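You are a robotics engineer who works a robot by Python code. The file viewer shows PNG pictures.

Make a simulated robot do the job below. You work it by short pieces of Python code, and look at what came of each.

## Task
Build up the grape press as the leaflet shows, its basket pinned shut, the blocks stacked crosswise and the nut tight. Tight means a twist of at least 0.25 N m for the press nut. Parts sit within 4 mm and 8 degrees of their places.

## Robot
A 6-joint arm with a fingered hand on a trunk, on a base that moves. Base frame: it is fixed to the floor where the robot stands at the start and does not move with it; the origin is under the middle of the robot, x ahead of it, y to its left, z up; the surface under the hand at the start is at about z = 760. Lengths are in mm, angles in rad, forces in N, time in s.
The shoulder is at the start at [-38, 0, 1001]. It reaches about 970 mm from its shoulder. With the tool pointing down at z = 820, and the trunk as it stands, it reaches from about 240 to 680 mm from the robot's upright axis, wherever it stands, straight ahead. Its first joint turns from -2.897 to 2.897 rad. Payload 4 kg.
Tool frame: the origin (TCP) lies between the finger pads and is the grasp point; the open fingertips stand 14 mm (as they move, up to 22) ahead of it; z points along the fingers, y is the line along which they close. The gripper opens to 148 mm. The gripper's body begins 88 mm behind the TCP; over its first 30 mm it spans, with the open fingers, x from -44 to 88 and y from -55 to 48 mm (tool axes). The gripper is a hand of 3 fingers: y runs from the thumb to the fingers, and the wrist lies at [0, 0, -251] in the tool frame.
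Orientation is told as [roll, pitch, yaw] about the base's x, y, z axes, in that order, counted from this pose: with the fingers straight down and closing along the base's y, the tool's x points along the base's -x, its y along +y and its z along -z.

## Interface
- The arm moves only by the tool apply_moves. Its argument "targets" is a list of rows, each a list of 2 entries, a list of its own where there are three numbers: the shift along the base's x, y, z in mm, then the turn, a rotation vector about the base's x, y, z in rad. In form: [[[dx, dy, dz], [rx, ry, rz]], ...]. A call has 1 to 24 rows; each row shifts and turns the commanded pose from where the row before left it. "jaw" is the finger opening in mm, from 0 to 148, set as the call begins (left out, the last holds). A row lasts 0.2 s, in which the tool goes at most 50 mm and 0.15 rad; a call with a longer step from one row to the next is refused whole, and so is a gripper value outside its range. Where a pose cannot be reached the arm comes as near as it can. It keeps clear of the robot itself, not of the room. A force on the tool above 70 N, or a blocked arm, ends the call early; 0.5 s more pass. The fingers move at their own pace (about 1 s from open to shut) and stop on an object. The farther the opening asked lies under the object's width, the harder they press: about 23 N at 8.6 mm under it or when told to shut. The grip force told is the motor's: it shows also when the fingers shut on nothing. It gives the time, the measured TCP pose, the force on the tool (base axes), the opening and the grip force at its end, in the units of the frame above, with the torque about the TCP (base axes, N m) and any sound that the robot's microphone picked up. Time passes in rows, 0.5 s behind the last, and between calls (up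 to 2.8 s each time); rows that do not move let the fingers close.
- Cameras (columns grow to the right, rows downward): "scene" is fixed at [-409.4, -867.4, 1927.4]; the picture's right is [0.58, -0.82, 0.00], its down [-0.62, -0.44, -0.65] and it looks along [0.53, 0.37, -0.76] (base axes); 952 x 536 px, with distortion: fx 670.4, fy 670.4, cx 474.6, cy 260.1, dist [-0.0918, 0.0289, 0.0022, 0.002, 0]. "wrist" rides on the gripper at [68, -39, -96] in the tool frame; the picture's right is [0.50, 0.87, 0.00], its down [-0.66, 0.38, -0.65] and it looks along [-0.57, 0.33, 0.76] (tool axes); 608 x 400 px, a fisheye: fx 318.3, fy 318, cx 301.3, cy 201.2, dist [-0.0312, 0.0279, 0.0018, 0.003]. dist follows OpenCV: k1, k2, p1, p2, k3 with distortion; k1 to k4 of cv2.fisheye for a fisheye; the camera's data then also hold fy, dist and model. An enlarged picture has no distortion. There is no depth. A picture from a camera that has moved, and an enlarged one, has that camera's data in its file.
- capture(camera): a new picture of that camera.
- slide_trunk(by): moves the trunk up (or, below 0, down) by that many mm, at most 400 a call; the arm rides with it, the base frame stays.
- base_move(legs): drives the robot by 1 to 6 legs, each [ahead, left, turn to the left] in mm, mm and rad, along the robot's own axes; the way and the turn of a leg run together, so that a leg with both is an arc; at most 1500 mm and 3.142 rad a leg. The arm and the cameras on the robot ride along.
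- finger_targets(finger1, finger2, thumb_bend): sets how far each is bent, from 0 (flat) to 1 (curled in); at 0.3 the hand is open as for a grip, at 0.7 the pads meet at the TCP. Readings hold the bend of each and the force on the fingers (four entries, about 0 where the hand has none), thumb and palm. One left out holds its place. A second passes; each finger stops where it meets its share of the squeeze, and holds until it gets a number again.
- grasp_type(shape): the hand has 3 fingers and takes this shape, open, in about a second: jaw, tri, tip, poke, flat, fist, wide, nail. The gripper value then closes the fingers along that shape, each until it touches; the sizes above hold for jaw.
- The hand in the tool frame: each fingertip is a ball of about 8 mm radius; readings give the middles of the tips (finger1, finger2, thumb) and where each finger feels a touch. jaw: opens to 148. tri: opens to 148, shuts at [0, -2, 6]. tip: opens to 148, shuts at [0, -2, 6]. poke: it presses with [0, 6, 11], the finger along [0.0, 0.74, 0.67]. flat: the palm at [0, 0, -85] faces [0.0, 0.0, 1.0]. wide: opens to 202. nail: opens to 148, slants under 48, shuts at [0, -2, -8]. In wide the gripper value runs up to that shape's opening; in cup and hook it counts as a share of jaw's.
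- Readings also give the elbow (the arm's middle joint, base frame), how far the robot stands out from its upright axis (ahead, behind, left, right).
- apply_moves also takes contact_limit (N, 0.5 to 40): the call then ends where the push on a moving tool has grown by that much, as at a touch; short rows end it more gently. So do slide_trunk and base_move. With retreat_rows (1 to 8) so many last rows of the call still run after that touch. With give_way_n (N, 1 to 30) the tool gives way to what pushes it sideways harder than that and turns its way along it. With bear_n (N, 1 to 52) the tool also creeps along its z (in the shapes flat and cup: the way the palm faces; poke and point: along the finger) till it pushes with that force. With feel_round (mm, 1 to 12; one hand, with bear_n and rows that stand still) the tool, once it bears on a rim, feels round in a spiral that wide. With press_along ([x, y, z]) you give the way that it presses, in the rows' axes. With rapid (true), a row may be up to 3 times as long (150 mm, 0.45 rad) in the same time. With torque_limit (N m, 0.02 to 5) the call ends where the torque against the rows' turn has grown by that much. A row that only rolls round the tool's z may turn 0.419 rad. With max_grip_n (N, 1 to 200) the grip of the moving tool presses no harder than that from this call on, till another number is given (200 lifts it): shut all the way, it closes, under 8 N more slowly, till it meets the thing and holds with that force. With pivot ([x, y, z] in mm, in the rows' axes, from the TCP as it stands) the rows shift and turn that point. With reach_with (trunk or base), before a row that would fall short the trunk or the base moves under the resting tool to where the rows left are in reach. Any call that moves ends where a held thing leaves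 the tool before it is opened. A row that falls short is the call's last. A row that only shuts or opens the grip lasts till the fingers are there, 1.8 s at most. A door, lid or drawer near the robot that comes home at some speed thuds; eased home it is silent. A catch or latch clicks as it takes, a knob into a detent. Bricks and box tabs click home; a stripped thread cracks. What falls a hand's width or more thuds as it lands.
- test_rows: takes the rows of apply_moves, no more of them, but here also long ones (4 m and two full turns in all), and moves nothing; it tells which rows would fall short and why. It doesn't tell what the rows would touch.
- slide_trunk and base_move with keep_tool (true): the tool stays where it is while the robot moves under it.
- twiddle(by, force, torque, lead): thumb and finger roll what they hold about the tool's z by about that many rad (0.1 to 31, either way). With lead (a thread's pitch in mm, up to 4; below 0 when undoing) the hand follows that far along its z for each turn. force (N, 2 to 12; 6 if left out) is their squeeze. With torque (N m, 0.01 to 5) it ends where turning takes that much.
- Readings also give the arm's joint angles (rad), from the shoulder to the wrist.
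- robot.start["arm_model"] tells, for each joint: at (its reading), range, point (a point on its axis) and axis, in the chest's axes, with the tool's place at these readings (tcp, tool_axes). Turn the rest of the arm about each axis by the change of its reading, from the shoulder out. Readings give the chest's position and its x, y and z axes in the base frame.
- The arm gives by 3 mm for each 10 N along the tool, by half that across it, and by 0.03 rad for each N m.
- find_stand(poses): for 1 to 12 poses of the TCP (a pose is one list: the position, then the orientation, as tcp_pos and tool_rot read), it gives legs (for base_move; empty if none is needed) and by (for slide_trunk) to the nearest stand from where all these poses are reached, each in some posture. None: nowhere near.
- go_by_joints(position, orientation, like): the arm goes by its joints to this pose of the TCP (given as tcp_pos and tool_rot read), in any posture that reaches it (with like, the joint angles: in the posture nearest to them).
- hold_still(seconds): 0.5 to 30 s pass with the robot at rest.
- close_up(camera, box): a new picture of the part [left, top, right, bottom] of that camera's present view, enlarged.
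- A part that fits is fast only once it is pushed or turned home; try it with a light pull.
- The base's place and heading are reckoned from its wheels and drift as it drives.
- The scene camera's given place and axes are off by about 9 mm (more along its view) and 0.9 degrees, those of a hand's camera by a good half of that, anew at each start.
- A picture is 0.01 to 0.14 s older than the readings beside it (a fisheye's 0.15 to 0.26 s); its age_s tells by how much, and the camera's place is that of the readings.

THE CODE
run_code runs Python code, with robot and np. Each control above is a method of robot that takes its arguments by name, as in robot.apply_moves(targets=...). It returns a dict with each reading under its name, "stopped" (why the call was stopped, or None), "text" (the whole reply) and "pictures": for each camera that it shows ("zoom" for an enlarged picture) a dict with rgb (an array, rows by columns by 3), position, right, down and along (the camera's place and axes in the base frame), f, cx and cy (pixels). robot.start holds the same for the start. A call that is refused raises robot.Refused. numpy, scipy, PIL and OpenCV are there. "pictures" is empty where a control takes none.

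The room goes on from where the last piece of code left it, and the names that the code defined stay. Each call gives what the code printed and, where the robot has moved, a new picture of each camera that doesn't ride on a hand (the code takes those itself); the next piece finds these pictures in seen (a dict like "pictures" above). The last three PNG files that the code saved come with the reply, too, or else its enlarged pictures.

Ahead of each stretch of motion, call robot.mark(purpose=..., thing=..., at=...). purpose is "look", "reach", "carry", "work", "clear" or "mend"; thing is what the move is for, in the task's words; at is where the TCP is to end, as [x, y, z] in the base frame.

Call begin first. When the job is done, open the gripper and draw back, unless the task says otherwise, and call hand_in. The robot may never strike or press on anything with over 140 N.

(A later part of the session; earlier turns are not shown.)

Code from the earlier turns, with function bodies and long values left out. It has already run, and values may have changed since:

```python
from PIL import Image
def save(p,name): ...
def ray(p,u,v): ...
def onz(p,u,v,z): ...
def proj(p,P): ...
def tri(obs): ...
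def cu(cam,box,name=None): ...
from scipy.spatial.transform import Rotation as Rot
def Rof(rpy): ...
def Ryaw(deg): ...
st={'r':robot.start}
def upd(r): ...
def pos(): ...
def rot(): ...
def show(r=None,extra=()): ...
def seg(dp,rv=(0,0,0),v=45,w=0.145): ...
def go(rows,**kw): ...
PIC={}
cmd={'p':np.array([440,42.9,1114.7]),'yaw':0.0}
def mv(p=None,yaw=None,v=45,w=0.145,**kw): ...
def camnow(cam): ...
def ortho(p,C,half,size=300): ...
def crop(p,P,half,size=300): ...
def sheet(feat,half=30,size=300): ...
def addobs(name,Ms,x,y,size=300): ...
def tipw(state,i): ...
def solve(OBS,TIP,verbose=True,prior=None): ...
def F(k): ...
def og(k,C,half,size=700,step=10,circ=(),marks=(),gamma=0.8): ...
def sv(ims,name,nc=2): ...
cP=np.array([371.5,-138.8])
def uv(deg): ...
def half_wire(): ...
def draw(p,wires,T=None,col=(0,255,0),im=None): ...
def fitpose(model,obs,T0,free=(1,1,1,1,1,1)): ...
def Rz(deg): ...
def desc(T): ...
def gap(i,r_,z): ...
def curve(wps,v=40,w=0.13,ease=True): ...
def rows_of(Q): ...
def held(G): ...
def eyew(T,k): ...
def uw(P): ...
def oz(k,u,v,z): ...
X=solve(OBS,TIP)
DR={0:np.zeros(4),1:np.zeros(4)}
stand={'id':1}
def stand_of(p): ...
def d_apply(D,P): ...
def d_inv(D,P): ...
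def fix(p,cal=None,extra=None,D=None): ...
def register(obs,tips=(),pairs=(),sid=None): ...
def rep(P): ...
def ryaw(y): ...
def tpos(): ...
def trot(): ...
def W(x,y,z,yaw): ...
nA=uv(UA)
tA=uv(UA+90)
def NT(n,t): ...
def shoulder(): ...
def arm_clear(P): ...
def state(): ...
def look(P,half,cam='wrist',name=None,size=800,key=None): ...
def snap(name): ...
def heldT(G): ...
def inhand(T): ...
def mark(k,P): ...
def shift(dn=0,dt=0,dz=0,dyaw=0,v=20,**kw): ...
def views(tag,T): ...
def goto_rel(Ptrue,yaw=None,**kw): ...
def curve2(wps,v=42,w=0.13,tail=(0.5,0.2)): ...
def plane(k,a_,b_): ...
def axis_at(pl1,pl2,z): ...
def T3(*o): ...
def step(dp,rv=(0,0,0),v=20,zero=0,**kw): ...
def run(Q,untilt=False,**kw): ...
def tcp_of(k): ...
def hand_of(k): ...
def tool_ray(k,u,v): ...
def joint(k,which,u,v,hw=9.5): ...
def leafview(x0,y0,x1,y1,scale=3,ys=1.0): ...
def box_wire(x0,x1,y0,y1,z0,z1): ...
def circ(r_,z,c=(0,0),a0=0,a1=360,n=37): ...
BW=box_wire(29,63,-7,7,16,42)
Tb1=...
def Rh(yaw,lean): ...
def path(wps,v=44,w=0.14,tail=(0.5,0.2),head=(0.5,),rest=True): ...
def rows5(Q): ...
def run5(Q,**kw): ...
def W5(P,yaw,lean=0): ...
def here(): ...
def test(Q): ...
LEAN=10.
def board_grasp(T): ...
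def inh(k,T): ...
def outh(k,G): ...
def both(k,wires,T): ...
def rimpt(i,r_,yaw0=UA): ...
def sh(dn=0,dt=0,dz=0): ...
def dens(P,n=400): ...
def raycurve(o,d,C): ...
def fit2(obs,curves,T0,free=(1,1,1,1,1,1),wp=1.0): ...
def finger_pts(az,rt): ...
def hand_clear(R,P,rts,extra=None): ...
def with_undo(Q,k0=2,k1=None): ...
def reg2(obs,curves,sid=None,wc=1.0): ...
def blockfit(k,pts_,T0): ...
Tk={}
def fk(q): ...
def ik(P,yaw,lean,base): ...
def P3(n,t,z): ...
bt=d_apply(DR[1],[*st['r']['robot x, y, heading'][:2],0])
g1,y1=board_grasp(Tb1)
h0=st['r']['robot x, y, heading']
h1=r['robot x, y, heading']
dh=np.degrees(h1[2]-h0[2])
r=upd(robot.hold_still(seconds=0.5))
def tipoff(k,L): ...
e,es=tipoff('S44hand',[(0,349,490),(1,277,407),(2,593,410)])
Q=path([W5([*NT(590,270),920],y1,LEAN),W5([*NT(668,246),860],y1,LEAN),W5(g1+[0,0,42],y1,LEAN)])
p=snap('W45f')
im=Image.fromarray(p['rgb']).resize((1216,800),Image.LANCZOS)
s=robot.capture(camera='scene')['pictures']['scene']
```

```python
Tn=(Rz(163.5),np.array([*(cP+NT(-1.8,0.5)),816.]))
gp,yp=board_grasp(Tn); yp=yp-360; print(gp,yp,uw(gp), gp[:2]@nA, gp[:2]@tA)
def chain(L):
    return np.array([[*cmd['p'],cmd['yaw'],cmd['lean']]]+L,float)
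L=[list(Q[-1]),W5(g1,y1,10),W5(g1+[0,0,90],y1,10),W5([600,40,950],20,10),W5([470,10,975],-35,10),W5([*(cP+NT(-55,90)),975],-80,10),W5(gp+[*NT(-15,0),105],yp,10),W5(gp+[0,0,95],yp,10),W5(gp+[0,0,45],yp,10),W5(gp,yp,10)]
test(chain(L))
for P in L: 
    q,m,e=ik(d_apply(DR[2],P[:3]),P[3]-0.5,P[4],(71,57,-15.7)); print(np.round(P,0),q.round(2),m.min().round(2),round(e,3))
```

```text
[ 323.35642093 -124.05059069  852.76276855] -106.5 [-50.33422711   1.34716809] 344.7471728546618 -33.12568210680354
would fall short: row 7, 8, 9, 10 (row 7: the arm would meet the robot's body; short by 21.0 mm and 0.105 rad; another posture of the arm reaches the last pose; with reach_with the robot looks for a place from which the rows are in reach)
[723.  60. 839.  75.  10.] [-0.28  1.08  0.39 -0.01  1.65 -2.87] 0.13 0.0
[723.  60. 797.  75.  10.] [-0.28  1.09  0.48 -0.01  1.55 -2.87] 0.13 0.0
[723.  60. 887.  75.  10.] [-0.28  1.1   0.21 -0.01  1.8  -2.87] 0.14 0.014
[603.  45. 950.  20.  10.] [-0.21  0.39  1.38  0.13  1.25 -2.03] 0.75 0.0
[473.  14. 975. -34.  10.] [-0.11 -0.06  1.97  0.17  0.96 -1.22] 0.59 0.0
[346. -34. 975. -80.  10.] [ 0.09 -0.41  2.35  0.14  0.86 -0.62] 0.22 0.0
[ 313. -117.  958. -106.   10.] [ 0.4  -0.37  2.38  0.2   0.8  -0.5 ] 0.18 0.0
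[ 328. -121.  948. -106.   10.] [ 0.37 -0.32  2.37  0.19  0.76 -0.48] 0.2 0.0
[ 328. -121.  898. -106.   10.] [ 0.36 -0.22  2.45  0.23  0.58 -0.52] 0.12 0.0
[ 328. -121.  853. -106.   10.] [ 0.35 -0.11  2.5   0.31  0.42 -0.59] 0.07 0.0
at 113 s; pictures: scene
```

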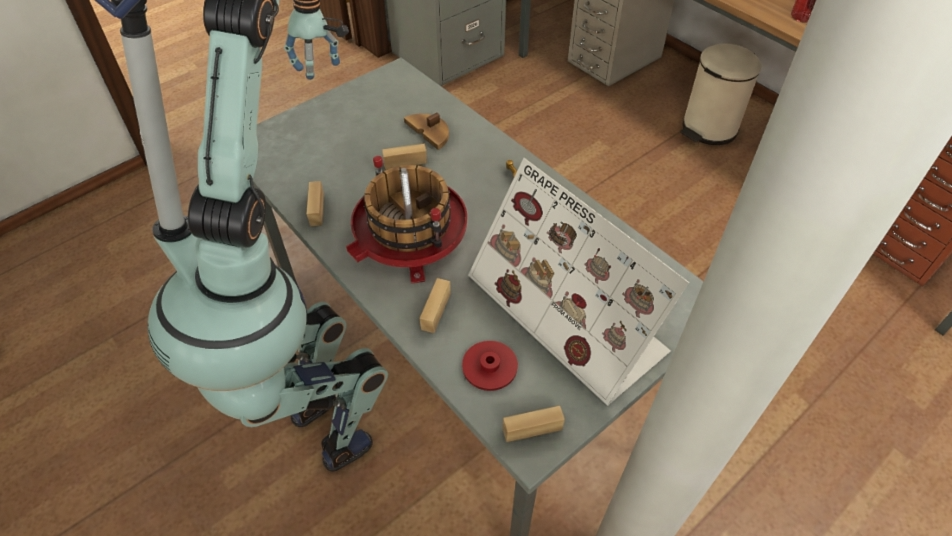

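```python
def pose6(P,yaw,lean=0):
    R=Rh(ryaw(yaw),lean); R0=Rof([0,0,0]); e=Rot.from_matrix(R@R0.T).as_euler('xyz')
    return [*map(float,rep(P)),*map(float,e)]
print(pose6(here(),cmd['yaw']-0.5,10), st['r']['tool_rot'])
def fs(ps):
    r=robot.find_stand(poses=ps); print({k:v for k,v in r.items() if k in('legs','by')}, r['text'].split('\n')[0][:200])
fs([pose6(gp,yp,10)])
fs([pose6(gp,yp,10),pose6(gp+[*NT(-15,0),105],yp,10)])
# how near may the wrist come? test the lowering further out along n
for dn in (0,15,30,45,60):
    o=np.array([*NT(dn,0),0])
    L=[W5([470,10,975],-35,10),W5(gp+o+[*NT(-15,0),105],yp,10),W5(gp+o+[0,0,95],yp,10),W5(gp+o+[0,0,45],yp,10),W5(gp+o,yp,10)]
    print(dn,end=' '); test(chain(L))
```

```text
[496.9, 251.60000000000002, 1010.7, 0.1745329251994331, 0.0, 1.3334315485236679] [0.169, 0.005, 1.336]
{'legs': [], 'by': 0.0} legs: []
{'legs': [[0.0, -75.0, 0.0]], 'by': 0.0} legs: [[0.0, -75.0, 0.0]]
0 would fall short: row 2, 3, 4, 5 (row 2: the arm would meet the robot's body; short by 26.0 mm and 0.157 rad; another posture of the arm reaches the last pose; with reach_with the robot looks for a place from which the rows are in reach)
15 would fall short: row 2, 3, 4 (row 2: the arm would meet the robot's body; short by 21.0 mm and 0.122 rad; another posture of the arm reaches the last pose; with reach_with the robot looks for a place from which the rows are in reach)
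30 would fall short: row 2 (row 2: the arm would meet the robot's body; short by 14.0 mm and 0.087 rad; another posture of the arm reaches the last pose; with reach_with the robot looks for a place from which the rows are in reach)
45 every row is in reach
60 every row is in reach
at 113 s; pictures: scene
```

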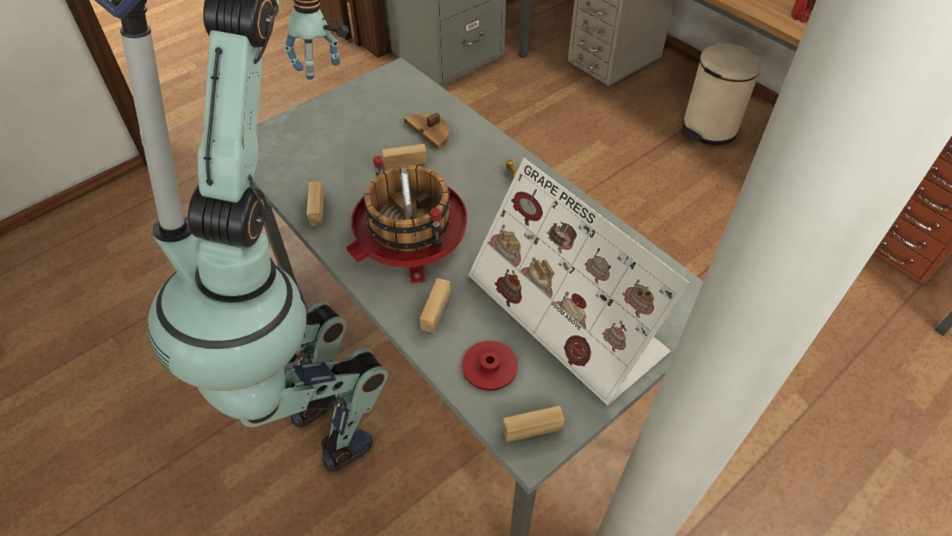

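```python
def blk_pinch(C,yaw,off=0,zc=None):
    """C: middle of the block's top face; contact 'off' mm from the middle line toward +tool y"""
    y=np.r_[uv(yaw+90),0]
    return np.array(C,float)+y*(off-36)+[0,0,-1]
def tops(k): return np.array([*Tk[k][1][:2],804.])
PL={'L1l':(np.r_[cP+NT(0,38),876],-195.5,8),'L1r':(np.r_[cP+NT(0,-38),876],-15.5,8),'L2f':(np.r_[cP+NT(38,0),920],-105.5,0),'L2n':(np.r_[cP+NT(-38,0),920],-105.5,0)}
up=lambda P,z: np.array([P[0],P[1],z])
jobs={}
jobs['board']=[(gp+[*NT(-15,0),115],yp,10),(gp+[0,0,95],yp,10),(gp,yp,10)]
for k,(kk,y) in {'k1':(1,-138.7),'k2':(2,-44),'k3a':(3,17.8),'k3b':(3,-162.2),'k4':(4,-42.3)}.items():
    P=blk_pinch(tops(kk),y); jobs[k]=[(up(P,900),y,0),(P,y,0),(up(P,980),y,0)]
for k,(C,y,o) in PL.items():
    P=blk_pinch(C,y,o); jobs[k]=[(up(P,1020),y,0),(P,y,0)]
jobs['plate']=[(up(X['plate'],900),-60,0),(up(X['plate'],783),-60,0),(up(X['plate'],1000),-60,0)]
jobs['nut']=[(up(X['nut'],880),63.7,0),(up(X['nut'],780),63.7,0)]
jobs['sp']=[(np.r_[cP,1030],63.7,0),(np.r_[cP,965],63.7,0),(np.r_[cP,965],-80,0),(np.r_[cP,965],-230,0)]
def vt(n,t,keys=None):
    d=np.r_[NT(n-71,t-57),0]; out=[]
    for k in keys or jobs:
        L=[W5(P-d,y,l) for P,y,l in jobs[k]]
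        mid=[480,50,1000,(cmd['yaw']+L[0][3])/2,5]
        tx=robot.test_rows(targets=rows5(chain([mid]+L)))['text'].split('\n')[0]
        m=min(ik(P,y,l,(n,t,-15.7))[1].min() for P,y,l in jobs[k])
        print('  ',k,'margin %.2f'%m,'OK' if tx.startswith('every') else tx[:110])
for n,t in ((55,-110),(55,-170),(35,-140)):
    print(n,t); vt(n,t)
```

```text
55 -110
   board margin 0.10 OK
   k1 margin 0.34 OK
   k2 margin 0.75 OK
   k3a margin 0.17 OK
   k3b margin 0.05 would fall short: row 4 (row 4: the arm would meet the robot's body; short by 60.0 mm and 0.0 rad; the last po
   k4 margin 0.61 OK
   L1l margin 0.46 OK
   L1r margin 0.38 OK
   L2f margin 0.46 OK
   L2n margin 0.24 OK
   plate margin 0.47 OK
   nut margin 0.12 OK
   sp margin 0.30 OK
55 -170
   board margin 0.16 OK
   k1 margin 0.51 OK
   k2 margin 0.69 OK
   k3a margin 0.16 would fall short: row 4 (row 4: the arm would meet the robot's body; short by 4.0 mm and 0.0 rad; another post
   k3b margin 0.00 would fall short: row 3 (row 3: joint 3 at its end (1 is at the shoulder); short by 12.0 mm and 0.0 rad; anoth
   k4 margin 0.63 OK
   L1l margin 0.54 OK
   L1r margin 0.40 OK
   L2f margin 0.51 OK
   L2n margin 0.30 OK
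   plate margin 0.33 OK
   nut margin 0.21 OK
   sp margin 0.40 OK
35 -140
   board margin 0.18 OK
   k1 margin 0.46 OK
   k2 margin 0.68 OK
   k3a margin 0.25 OK
   k3b margin 0.08 OK
   k4 margin 0.66 OK
   L1l margin 0.56 OK
   L1r margin 0.45 OK
   L2f margin 0.54 OK
   L2n margin 0.32 OK
   plate margin 0.45 OK
   nut margin 0.16 OK
   sp margin 0.37 OK
at 113 s; pictures: scene
```

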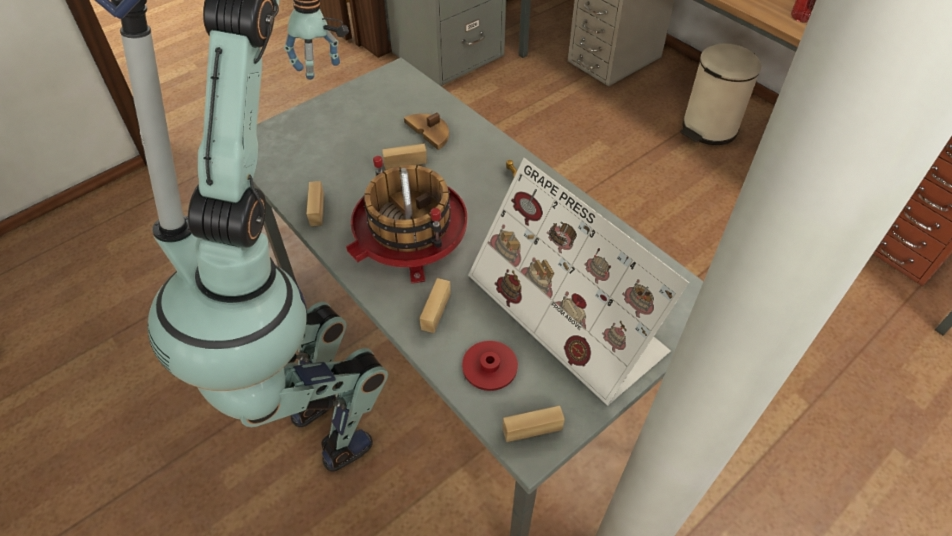

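```python
robot.mark(purpose='reach',thing='second press board',at=[float(v) for v in rep(g1)])
r=run5(Q); show()
snap('W46f'); look(Tb1[0]@[25,0,16]+Tb1[1],95,key='W46'); look(Tb1[0]@[25,0,16]+Tb1[1],95,cam='scene',key='S46')
sv([draw(PIC['W46'],BW,Tb1),draw(PIC['S46'],BW,Tb1)],'a.png')
Image.fromarray(PIC['W46f']['rgb']).resize((1216,800),Image.LANCZOS).save('w.png')
```

```text
t 115.9 stop None pos [724.9, 59.6, 838.7] rot deg [ 9.8  0.4 75.4] F [0.1, 0.3, 0.1] M [0.0, -0.01, -0.01] gap 72.8 gf 0.1
   > joints allow a turn about the tool's z of: [5.76, 0.0]
at 116 s; pictures: scene, a.png, w.png
```

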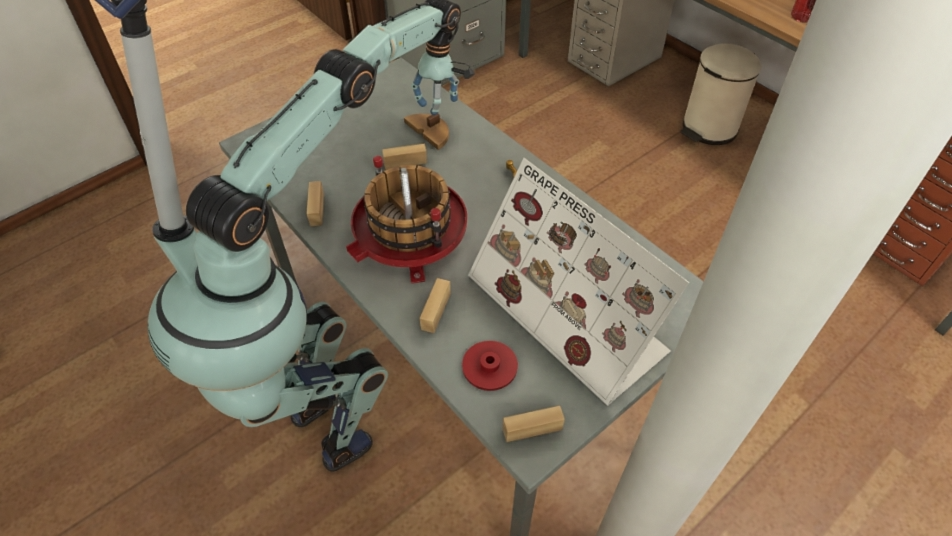

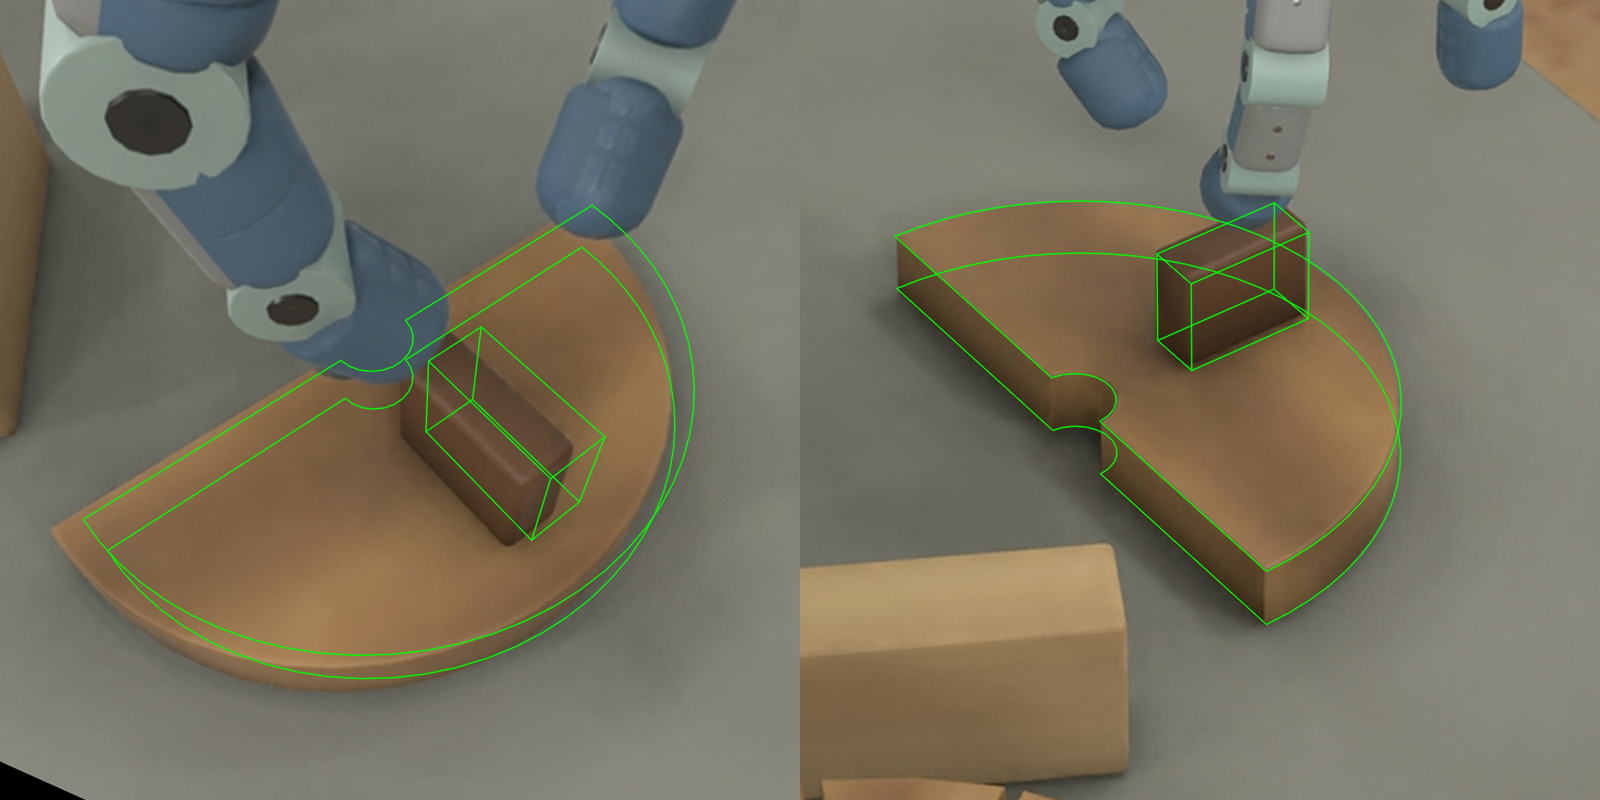

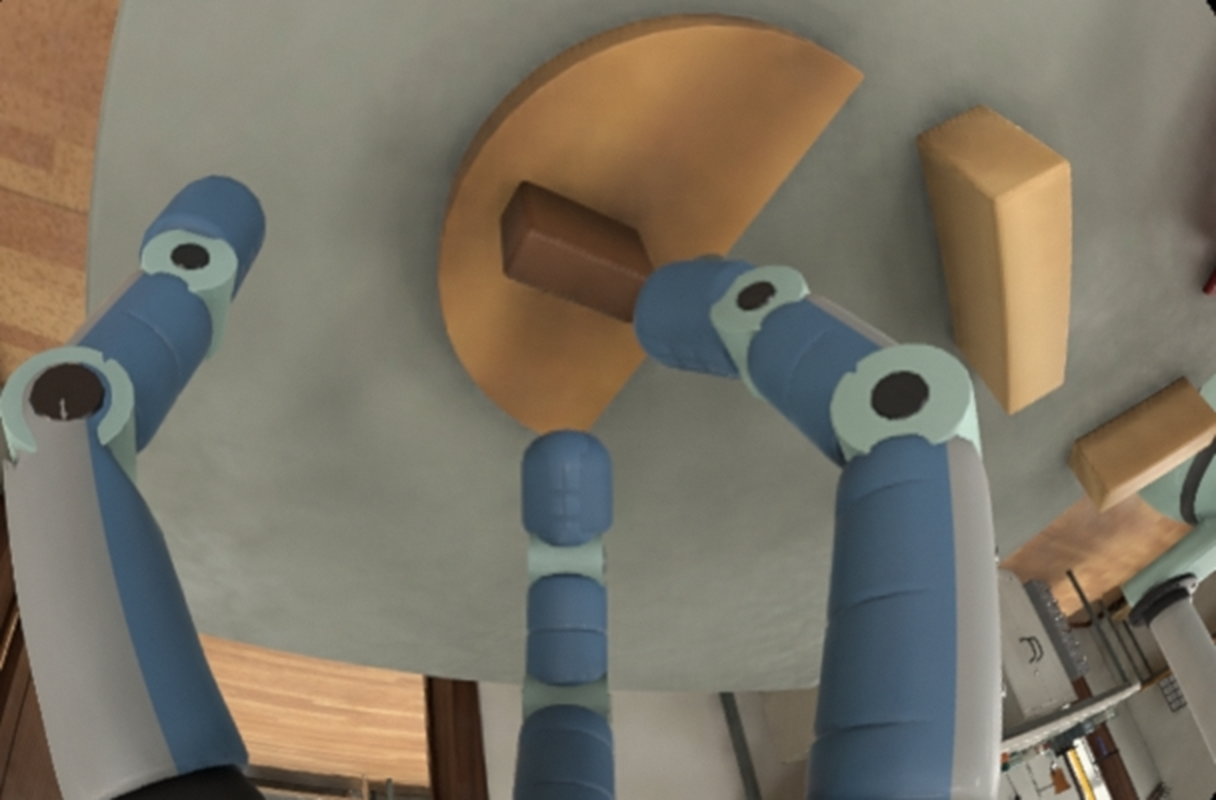

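```python
print([ (w.shape,np.round(w[0],1).tolist()) for w in map(np.array,BW)])
tw=lambda T,P: np.array(P,float)@T[0].T+T[1]
RB=76.6
top=circ(RB,16,a0=-90,a1=90); bot=circ(RB,0,a0=-90,a1=90); edge=np.array([[0,-RB,16],[0,RB,16]])
obs=[(tw(Tb1,[0,-RB,16]),'W46',52,530),(tw(Tb1,[63,-7,16]),'W46',508,546),(tw(Tb1,[29,-7,16]),'W46',401,436),(tw(Tb1,[63,7,16]),'W46',553,513)]
cur=[(tw(Tb1,top),'W46',[(100,597),(200,650),(320,667),(450,650),(672,400),(655,315)]),(tw(Tb1,edge),'W46',[(150,472),(250,412),(500,262)]),(tw(Tb1,bot),'W46',[(330,690)])]
D2old=DR[2].copy()
reg2(obs,cur)
snap('W46g'); look(Tb1[0]@[25,0,16]+Tb1[1],95,key='W46b')
sv([draw(PIC['W46'],BW,Tb1),draw(PIC['W46b'],BW,Tb1)],'a.png')
print(hand_of('W46')[1],hand_of('W46b')[1],tpos(),here(),g1)
```

```text
[((5, 3), [29, -7, 16]), ((5, 3), [29, -7, 42]), ((2, 3), [29, -7, 16]), ((2, 3), [29, 7, 16]), ((2, 3), [63, -7, 16]), ((2, 3), [63, 7, 16]), ((50, 3), [0.5, -77.0, 0.0]), ((50, 3), [0.5, -77.0, 16.0])]
drift [-4.69  3.37 -0.25 -0.73] pts [0.2 1.4 1.4 0.5] curves [-1.4 -0.7  0.4  0.3 -0.2 -0.  -0.3 -0.7 -1.8  0.3]
[725.99657796  59.16373788 839.1646099 ] [725.99657796  59.16373788 839.1646099 ] [724.78076659  58.78691127 838.44701532] [723.04132046  58.95086158 838.30978387] [720.46880907  53.27620256 796.76276855]
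at 116 s; pictures: a.png
```

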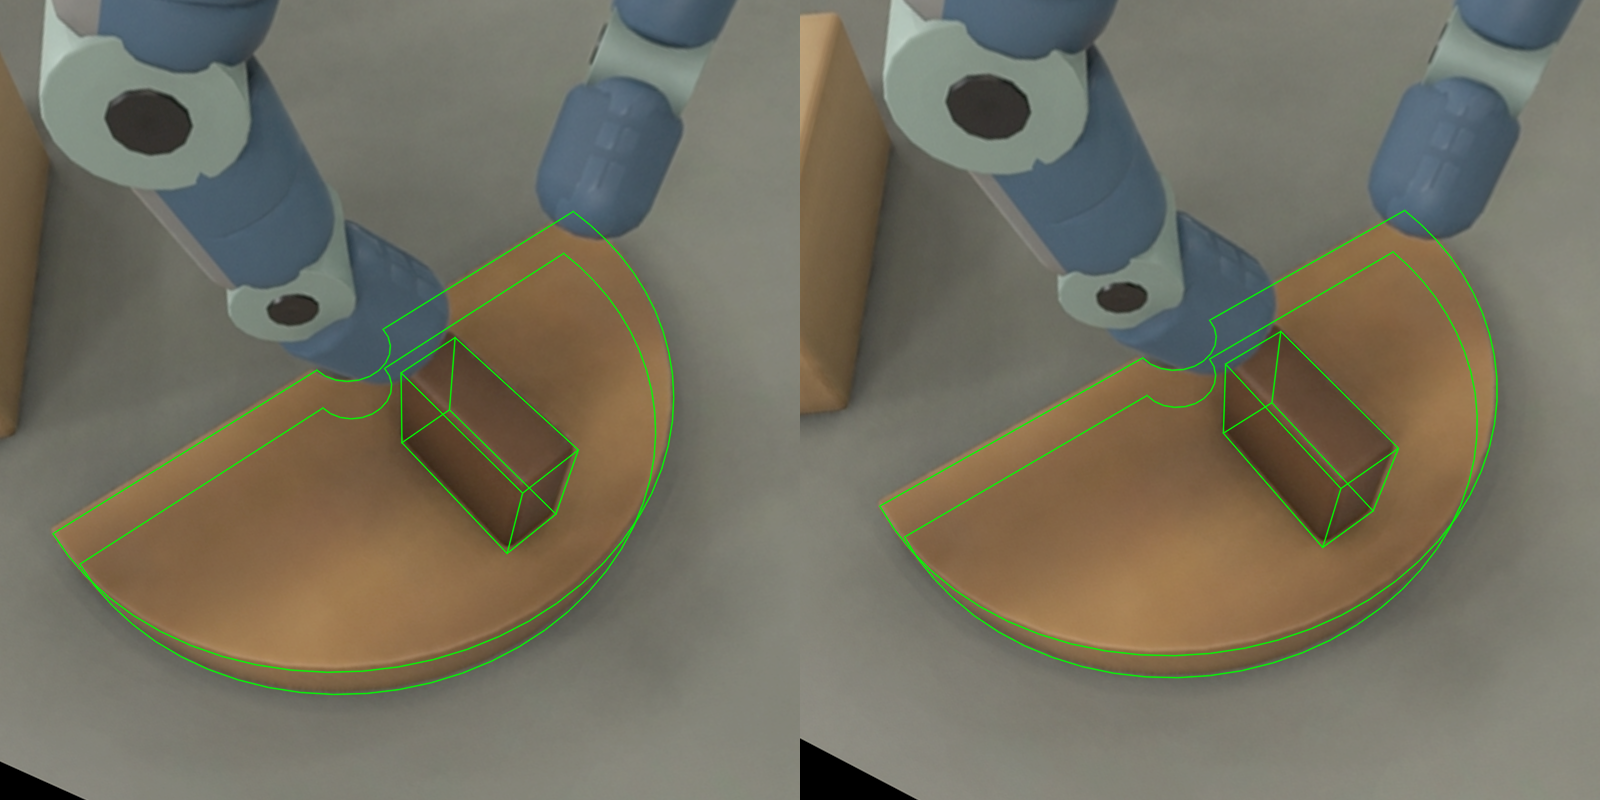

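```python
Rt,Pt=hand_of('W46b'); d=Rz(-DR[2][3])@(g1-Pt); print(d)
c=cmd['p']
Q=path([[*(c+[d[0]*0.85,d[1]*0.85,-14]),cmd['yaw'],10],[*(c+d),cmd['yaw'],10]],v=16,head=(0.6,),tail=(0.6,0.3))
r=run5(Q); show()
snap('W47f'); look(Tb1[0]@[35,0,22]+Tb1[1],75,key='W47'); look(Tb1[0]@[35,0,22]+Tb1[1],75,cam='scene',key='S47')
sv([draw(PIC['W47'],BW,Tb1),draw(PIC['S47'],BW,Tb1)],'a.png'); print(hand_of('W47')[1]-g1)
```

```text
[ -5.45210279  -5.95767373 -42.40184136]
t 117.3 stop None pos [719.0, 53.4, 794.8] rot deg [ 9.8  0.4 75.4] F [-0.1, -0.5, 1.5] M [0.0, 0.01, -0.02] gap 72.8 gf 0.0
   > joints allow a turn about the tool's z of: [5.76, 0.0]
[-0.56980486 -0.40783236 -1.91032135]
at 117 s; pictures: scene, a.png
```

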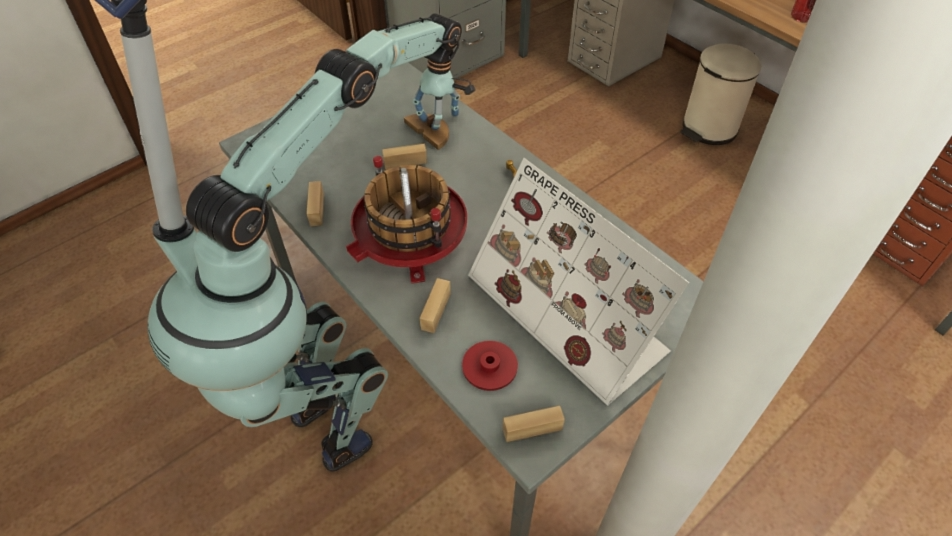

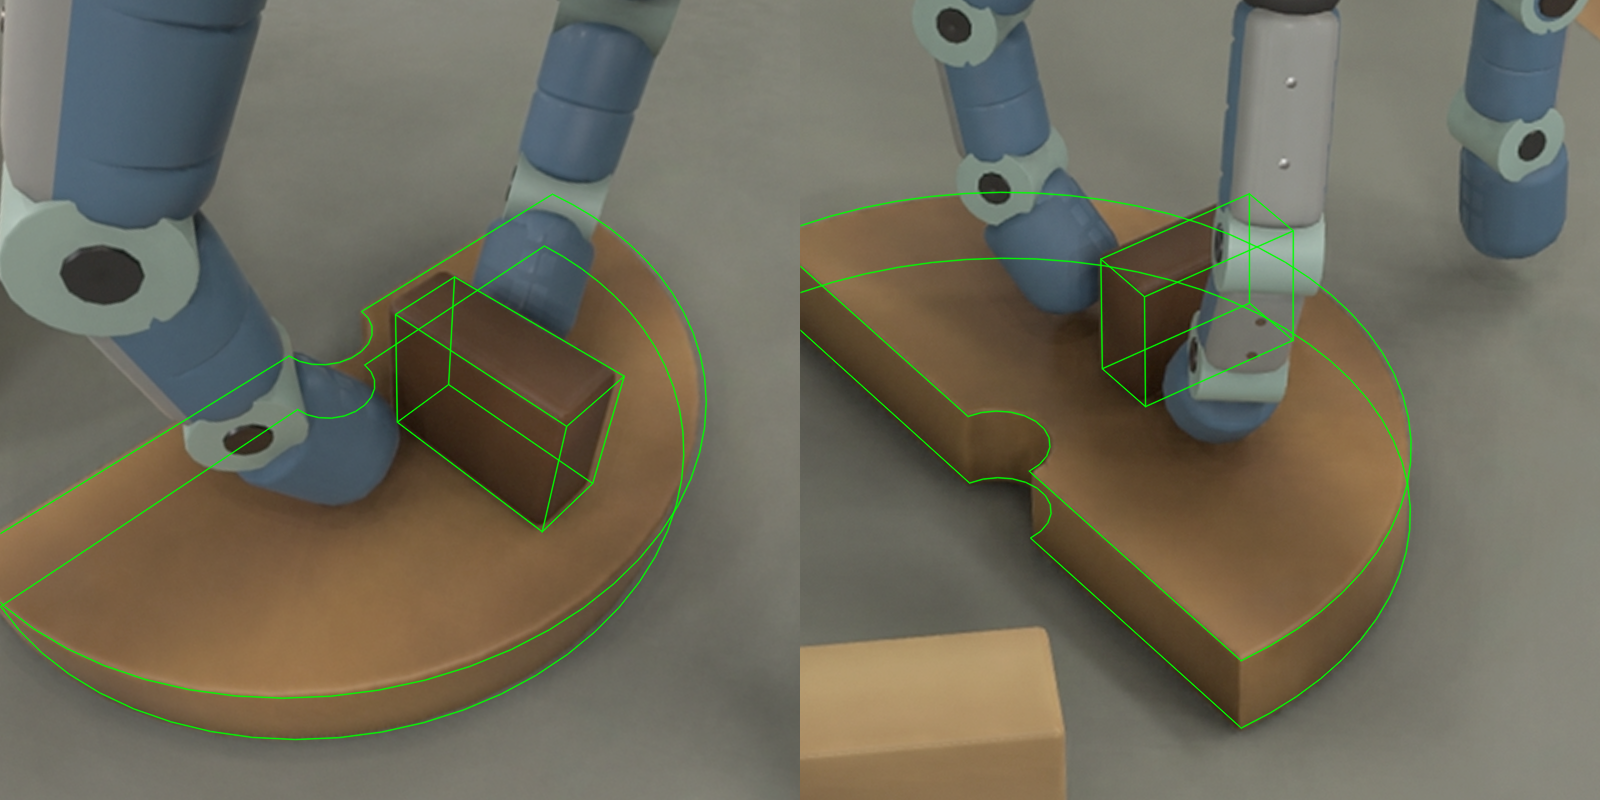

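```python
robot.mark(purpose='reach',thing='second press board',at=[float(v) for v in cmd['p']])
r=upd(robot.finger_targets(finger1=0.85,finger2=0.85)); show(extra=('bend','finger forces','fingertips'))
```

```text
t 118.3 stop None pos [719.1, 53.4, 794.5] rot deg [ 9.8  0.4 75.4] F [1.0, -0.3, 0.0] M [-0.03, 0.02, -0.01] gap 62.4 gf 9.9
   bend [0.7, 0.7, 0.38]
   finger forces [10.1, 10.0, 0.0, 0.0, 0.0, 0.1]
   fingertips [[11.8, 2.8, 1.9], [-12.3, 2.9, 2.2], [-0.5, -73.2, 6.1]]
   > mean force: [-0.1, -0.08, 0.3]
   > touch: [[6.6, 3.1, 2.0], [-7.1, 2.6, 1.1], -]
at 118 s; pictures: scene
```

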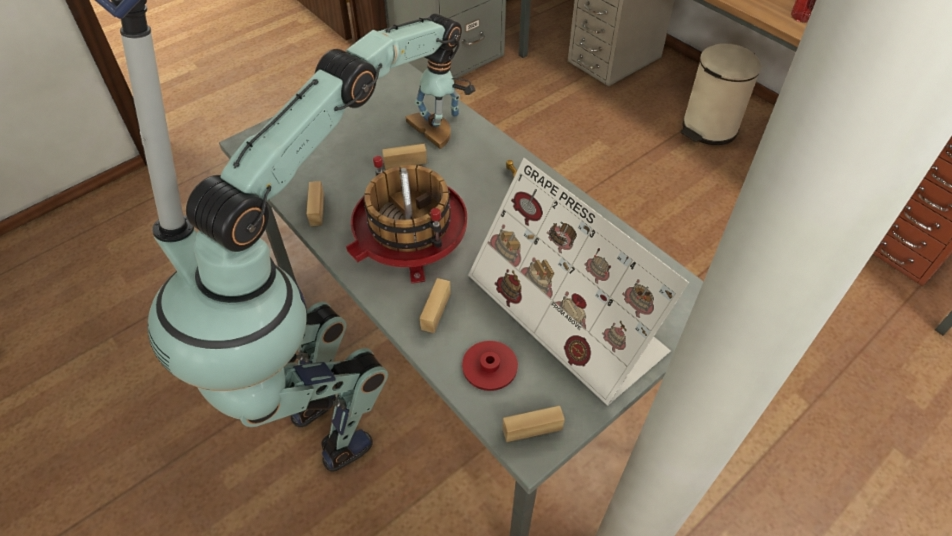

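```python
c=here()
E=np.r_[NT(359,149),1015]
L=[W5(c+[*NT(-3,0),28],73,10),W5(c+[*NT(-45,0),85],55,10),W5(np.r_[NT(535,215),955],0,10),W5(np.r_[NT(425,175),1005],-62,10),W5(E,-106.5,10)]
Q=path(L,v=40,w=0.135,head=(0.3,0.6),tail=(0.6,0.25)); print(len(Q)); test(Q)
```

```text
29
every row is in reach
at 118 s; pictures: scene
```

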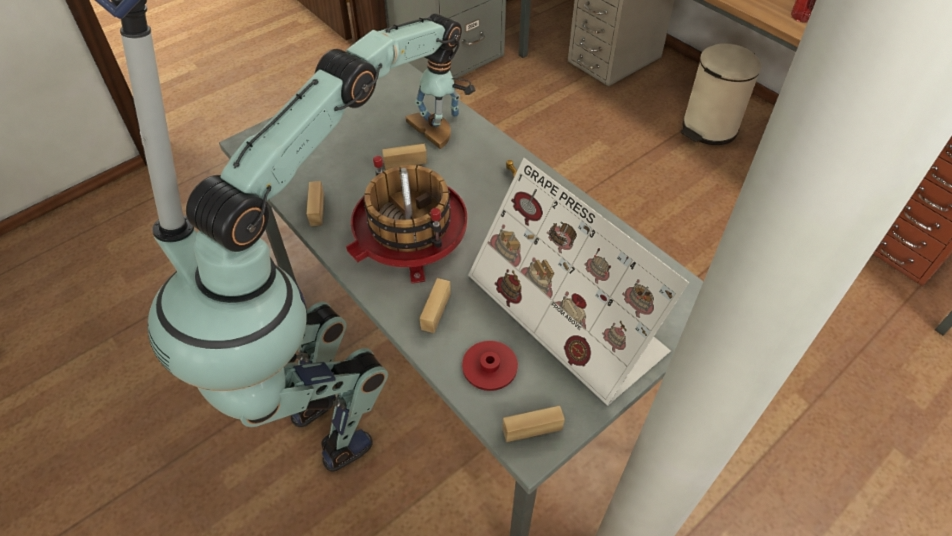

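```python
L=[W5(c+[*NT(-2,0),22],70,10),W5(c+[*NT(-45,0),85],48,10),W5(np.r_[NT(535,215),955],0,10),W5(np.r_[NT(425,175),1005],-62,10),W5(E,-106.5,10)]
Q=path(L,v=42,w=0.147,head=(0.5,),tail=(0.6,0.3),rest=False); print(len(Q)); test(Q)
rr=np.array(rows5(Q)); print(np.linalg.norm(rr,axis=2).max(0))
if len(Q)<=25 and np.linalg.norm(rr,axis=2).max(0)[1]<0.15:
    robot.mark(purpose='carry',thing='second press board',at=[float(v) for v in rep(gp)])
    r=run5(Q); show(extra=('finger forces','fingertips'))
    snap('W48f'); Image.fromarray(PIC['W48f']['rgb']).resize((1216,800),Image.LANCZOS).save('w.png')
```

```text
25
every row is in reach
[30.69166281  0.14107222]
t 123.7 stop None pos [387.9, 44.0, 1015.0] rot deg [   9.9    0.2 -105.4] F [-0.5, 0.2, -1.1] M [-0.01, 0.05, 0.0] gap 62.4 gf 10.0
   finger forces [10.4, 10.3, 0.0, 0.0, 0.0, 0.0]
   fingertips [[11.8, 2.8, 1.9], [-12.3, 2.9, 2.2], [-0.5, -73.2, 6.1]]
   > touch: [[6.3, 3.2, 2.7], [-6.8, 3.0, 1.5], -]
   > joints allow a turn about the tool's z of: [2.443, -3.316]
at 124 s; pictures: scene, w.png
```

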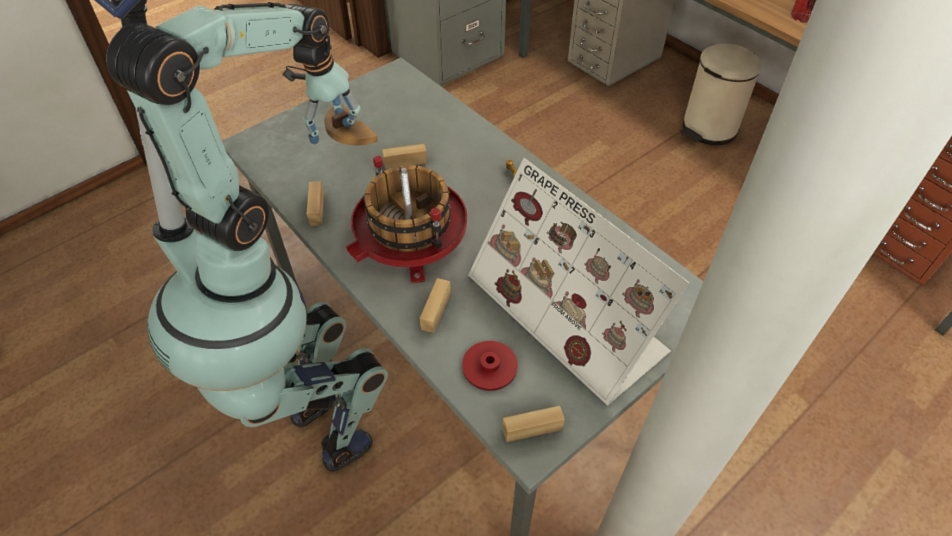

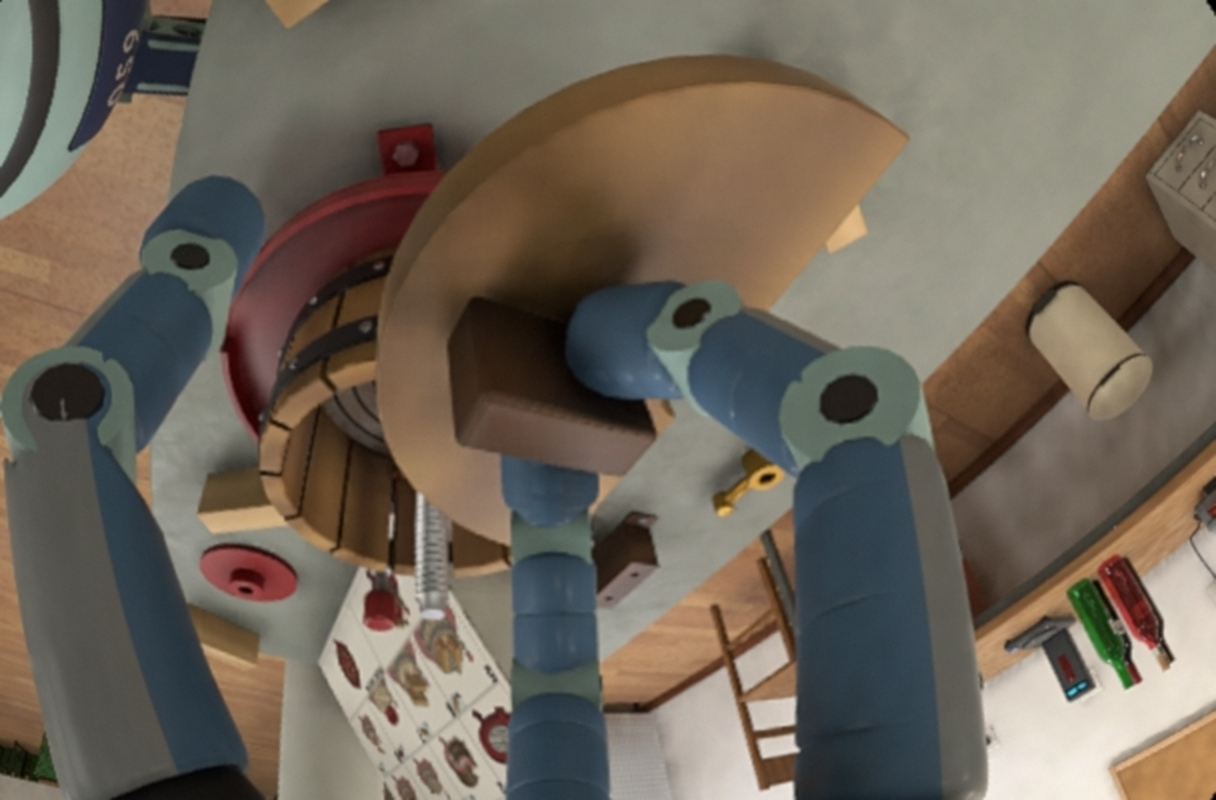

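```python
G0=inh('W47',Tb1); G0=(G0[0],G0[1]+[0,-4.5,-3.5])
Tg=outh('W48f',G0); desc(Tg)
C=Tg[0]@[28,0,16]+Tg[1]
look(C,95,key='W48'); look(C,95,cam='scene',key='S48')
sv([draw(PIC['W48'],BW,Tg),draw(PIC['S48'],BW,Tg)],'a.png')
```

```text
at [429.5  34.2 983. ] ZYX deg [163.67   0.12   0.15]
at 124 s; pictures: a.png
```

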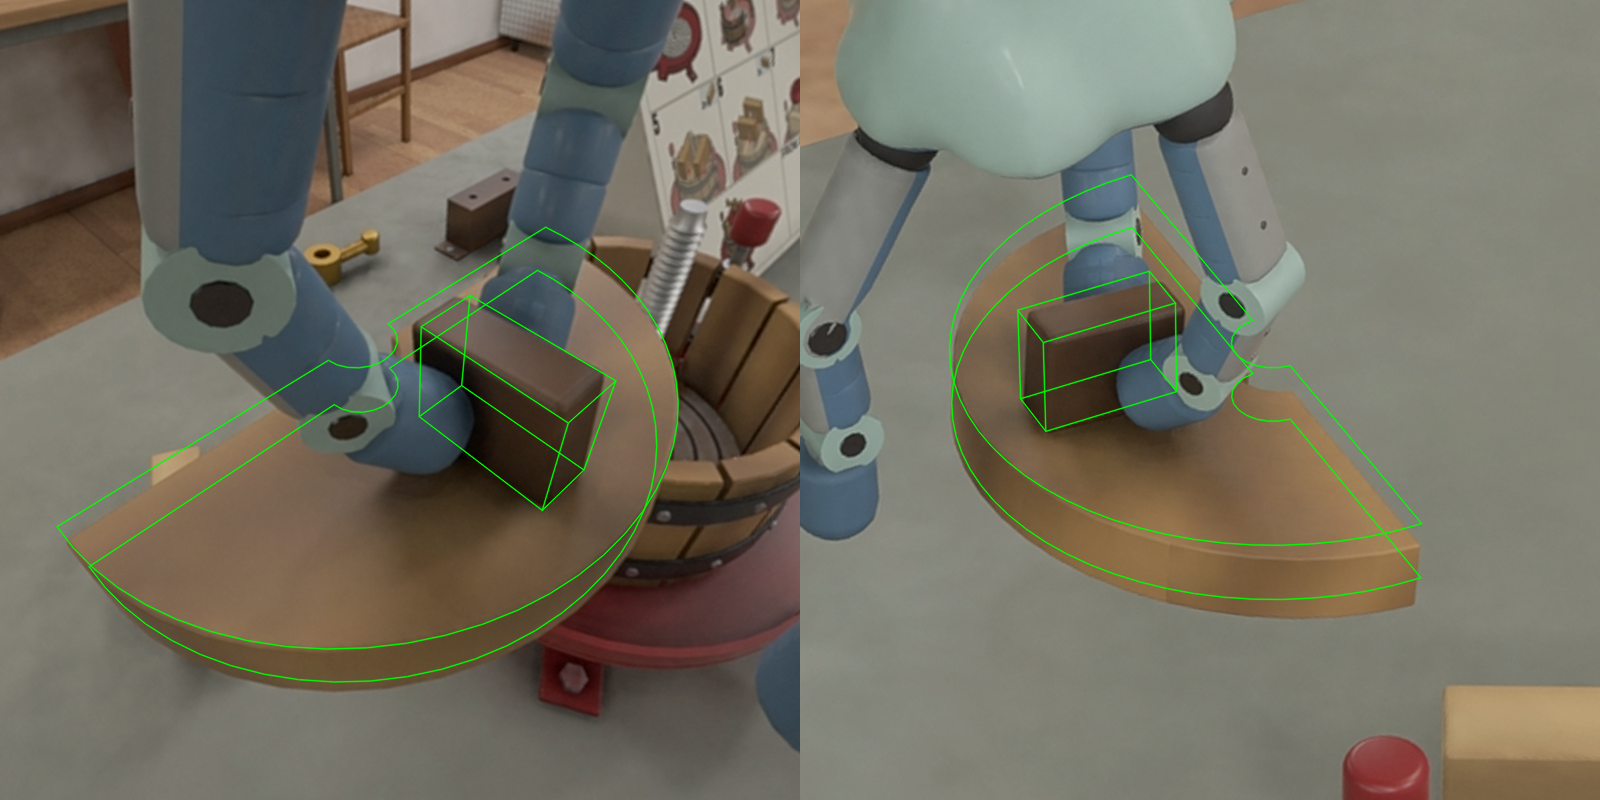

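```python
obs=[([0,-RB,16],'W48',69,543),([63,-7,16],'W48',541,510),([63,-7,42],'W48',559,413),([63,7,42],'W48',606,372),([29,-7,42],'W48',411,326),([29,7,42],'W48',461,293)]
cur=[(top,'W48',[(130,606),(220,642),(330,652),(450,632),(675,400),(655,312)]),(bot,'W48',[(220,673),(330,691),(450,675)]),(edge,'W48',[(150,490),(265,411)])]
Tw=fit2(obs,cur,Tg); desc(Tw)
obsS=[([0,RB,16],'S48',619,544),([0,RB,0],'S48',614,604),([0,10,16],'S48',489,392),([63,7,16],'S48',249,433),([63,-7,16],'S48',223,400)]
curS=[(top,'S48',[(300,522),(400,550),(500,558)]),(bot,'S48',[(300,576),(400,607),(500,618)])]
Ts=fit2(obsS,curS,Tw,free=(1,1,1,1,1,0)); desc(Ts)
Tb=fit2(obs+obsS,cur+curS,Tw); desc(Tb)
sv([draw(PIC['W48'],BW,Tw),draw(PIC['S48'],BW,Ts)],'a.png')
G=inh('W48',Tw); print(G[1], Rot.from_matrix(G[0]).as_euler('ZYX',degrees=True), G[0]@[40,0,33]+G[1])
```

```text
pts [0.6 0.8 0.3 0.4 0.7 0.7] curves [-0.1  0.   0.2  0.3  0.9 -0.4 -0.5 -0.4 -0.5 -0.3  0. ]
  at [427.9  35.3 980.7] ZYX deg [164.22  -4.08   1.96]
pts [0.9 0.1 1.2 1.1 0.8] curves [-0.8 -0.2  0.4  0.  -0.2 -0.5]
  at [424.   29.4 980.7] ZYX deg [162.68  -4.88   0.4 ]
pts [0.7 0.8 0.1 0.1 1.7 2.2 0.7 0.5 1.1 1.1 0.9] curves [-1.3 -1.1 -0.7 -0.2  0.6 -2.9 -0.9 -0.6 -0.4  0.2  1.7 -1.3 -0.6  0.1 -0.6 -0.7 -0.9]
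  at [427.2  34.9 976.9] ZYX deg [163.9   -5.64  -0.54]
[-0.22044753 34.79815031 41.03726755] [ -90.44052119   14.00064647 -177.98631672] [ 0.70647889  3.96487295 -0.64883278]
at 124 s; pictures: a.png
```

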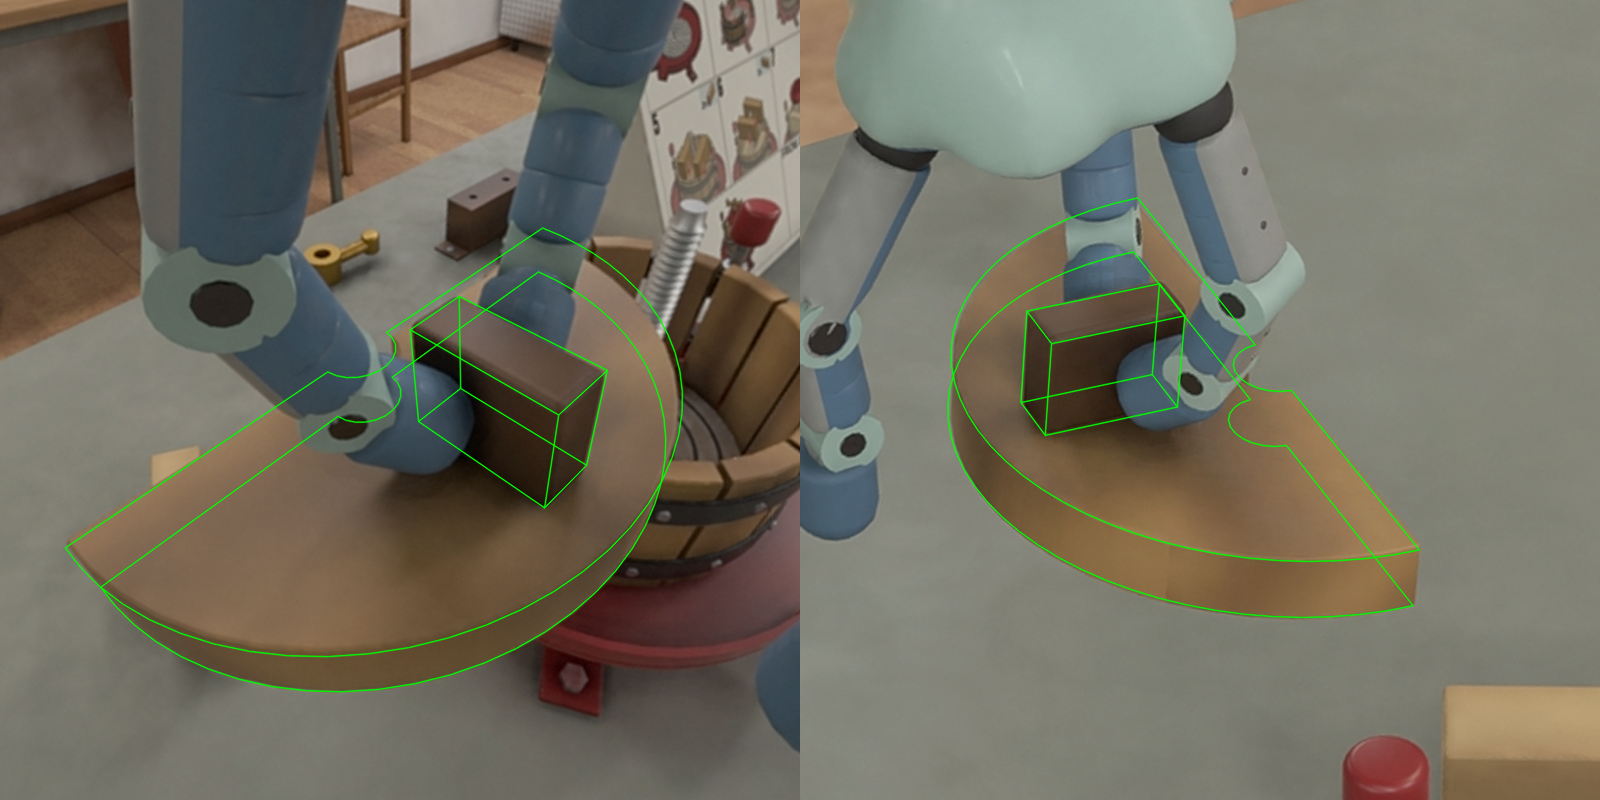

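```python
b=d_apply(DR[2],[*st['r']['robot x, y, heading'][:2],0]); print(b[:2]@nA,b[:2]@tA)
robot.mark(purpose='carry',thing='second press board',at=[float(v) for v in rep(gp)])
b0=np.array(st['r']['robot x, y, heading']); p0=pos().copy()
r=upd(robot.base_move(legs=[[-31,-183,0]])); show(extra=('robot x, y, heading','finger forces'))
b1=np.array(r['robot x, y, heading'])
cmd['p']=np.r_[b1[:2],0]+Rz(np.degrees(b1[2]-b0[2]))@(cmd['p']-np.r_[b0[:2],0]); cmd['yaw']+=np.degrees(b1[2]-b0[2])
stand['id']=3; DR[3]=DR[2].copy(); print(cmd)
snap('W49f'); Image.fromarray(PIC['W49f']['rgb']).resize((1216,800),Image.LANCZOS).save('w.png')
Tg=outh('W49f',G); desc(Tg)
C=Tg[0]@[28,0,16]+Tg[1]
look(C+[0,0,-20],115,key='W49'); look(C+[0,0,-30],135,cam='scene',key='S49')
sv([both('W49',BW,Tg),both('S49',BW,Tg)],'a.png')
```

```text
79.36397905449824 69.15626595010393
t 126.0 stop None pos [311.8, -122.7, 1013.1] rot deg [   9.9    0.1 -105.1] F [0.5, -0.6, -0.2] M [-0.02, 0.01, -0.01] gap 62.4 gf 10.0
   robot x, y, heading [16.9, -132.0, -0.253]
   finger forces [10.3, 10.3, 0.0, 0.0, 0.1, 0.0]
   > touch: [[7.0, 2.9, 2.8], [-7.2, 3.4, 2.1], -]
{'p': array([ 307.55908989, -122.58620458, 1015.25298468]), 'yaw': np.float64(-105.0804602831021), 'tilt': array([0., 0., 0.]), 'lean': np.float64(10.0), 'extra': array([[1., 0., 0.],
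       [0., 1., 0.],
       [0., 0., 1.]])}
  at [ 349.1 -130.9  979.2] ZYX deg [164.51  -4.21   1.95]
at 126 s; pictures: scene, w.png, a.png
```

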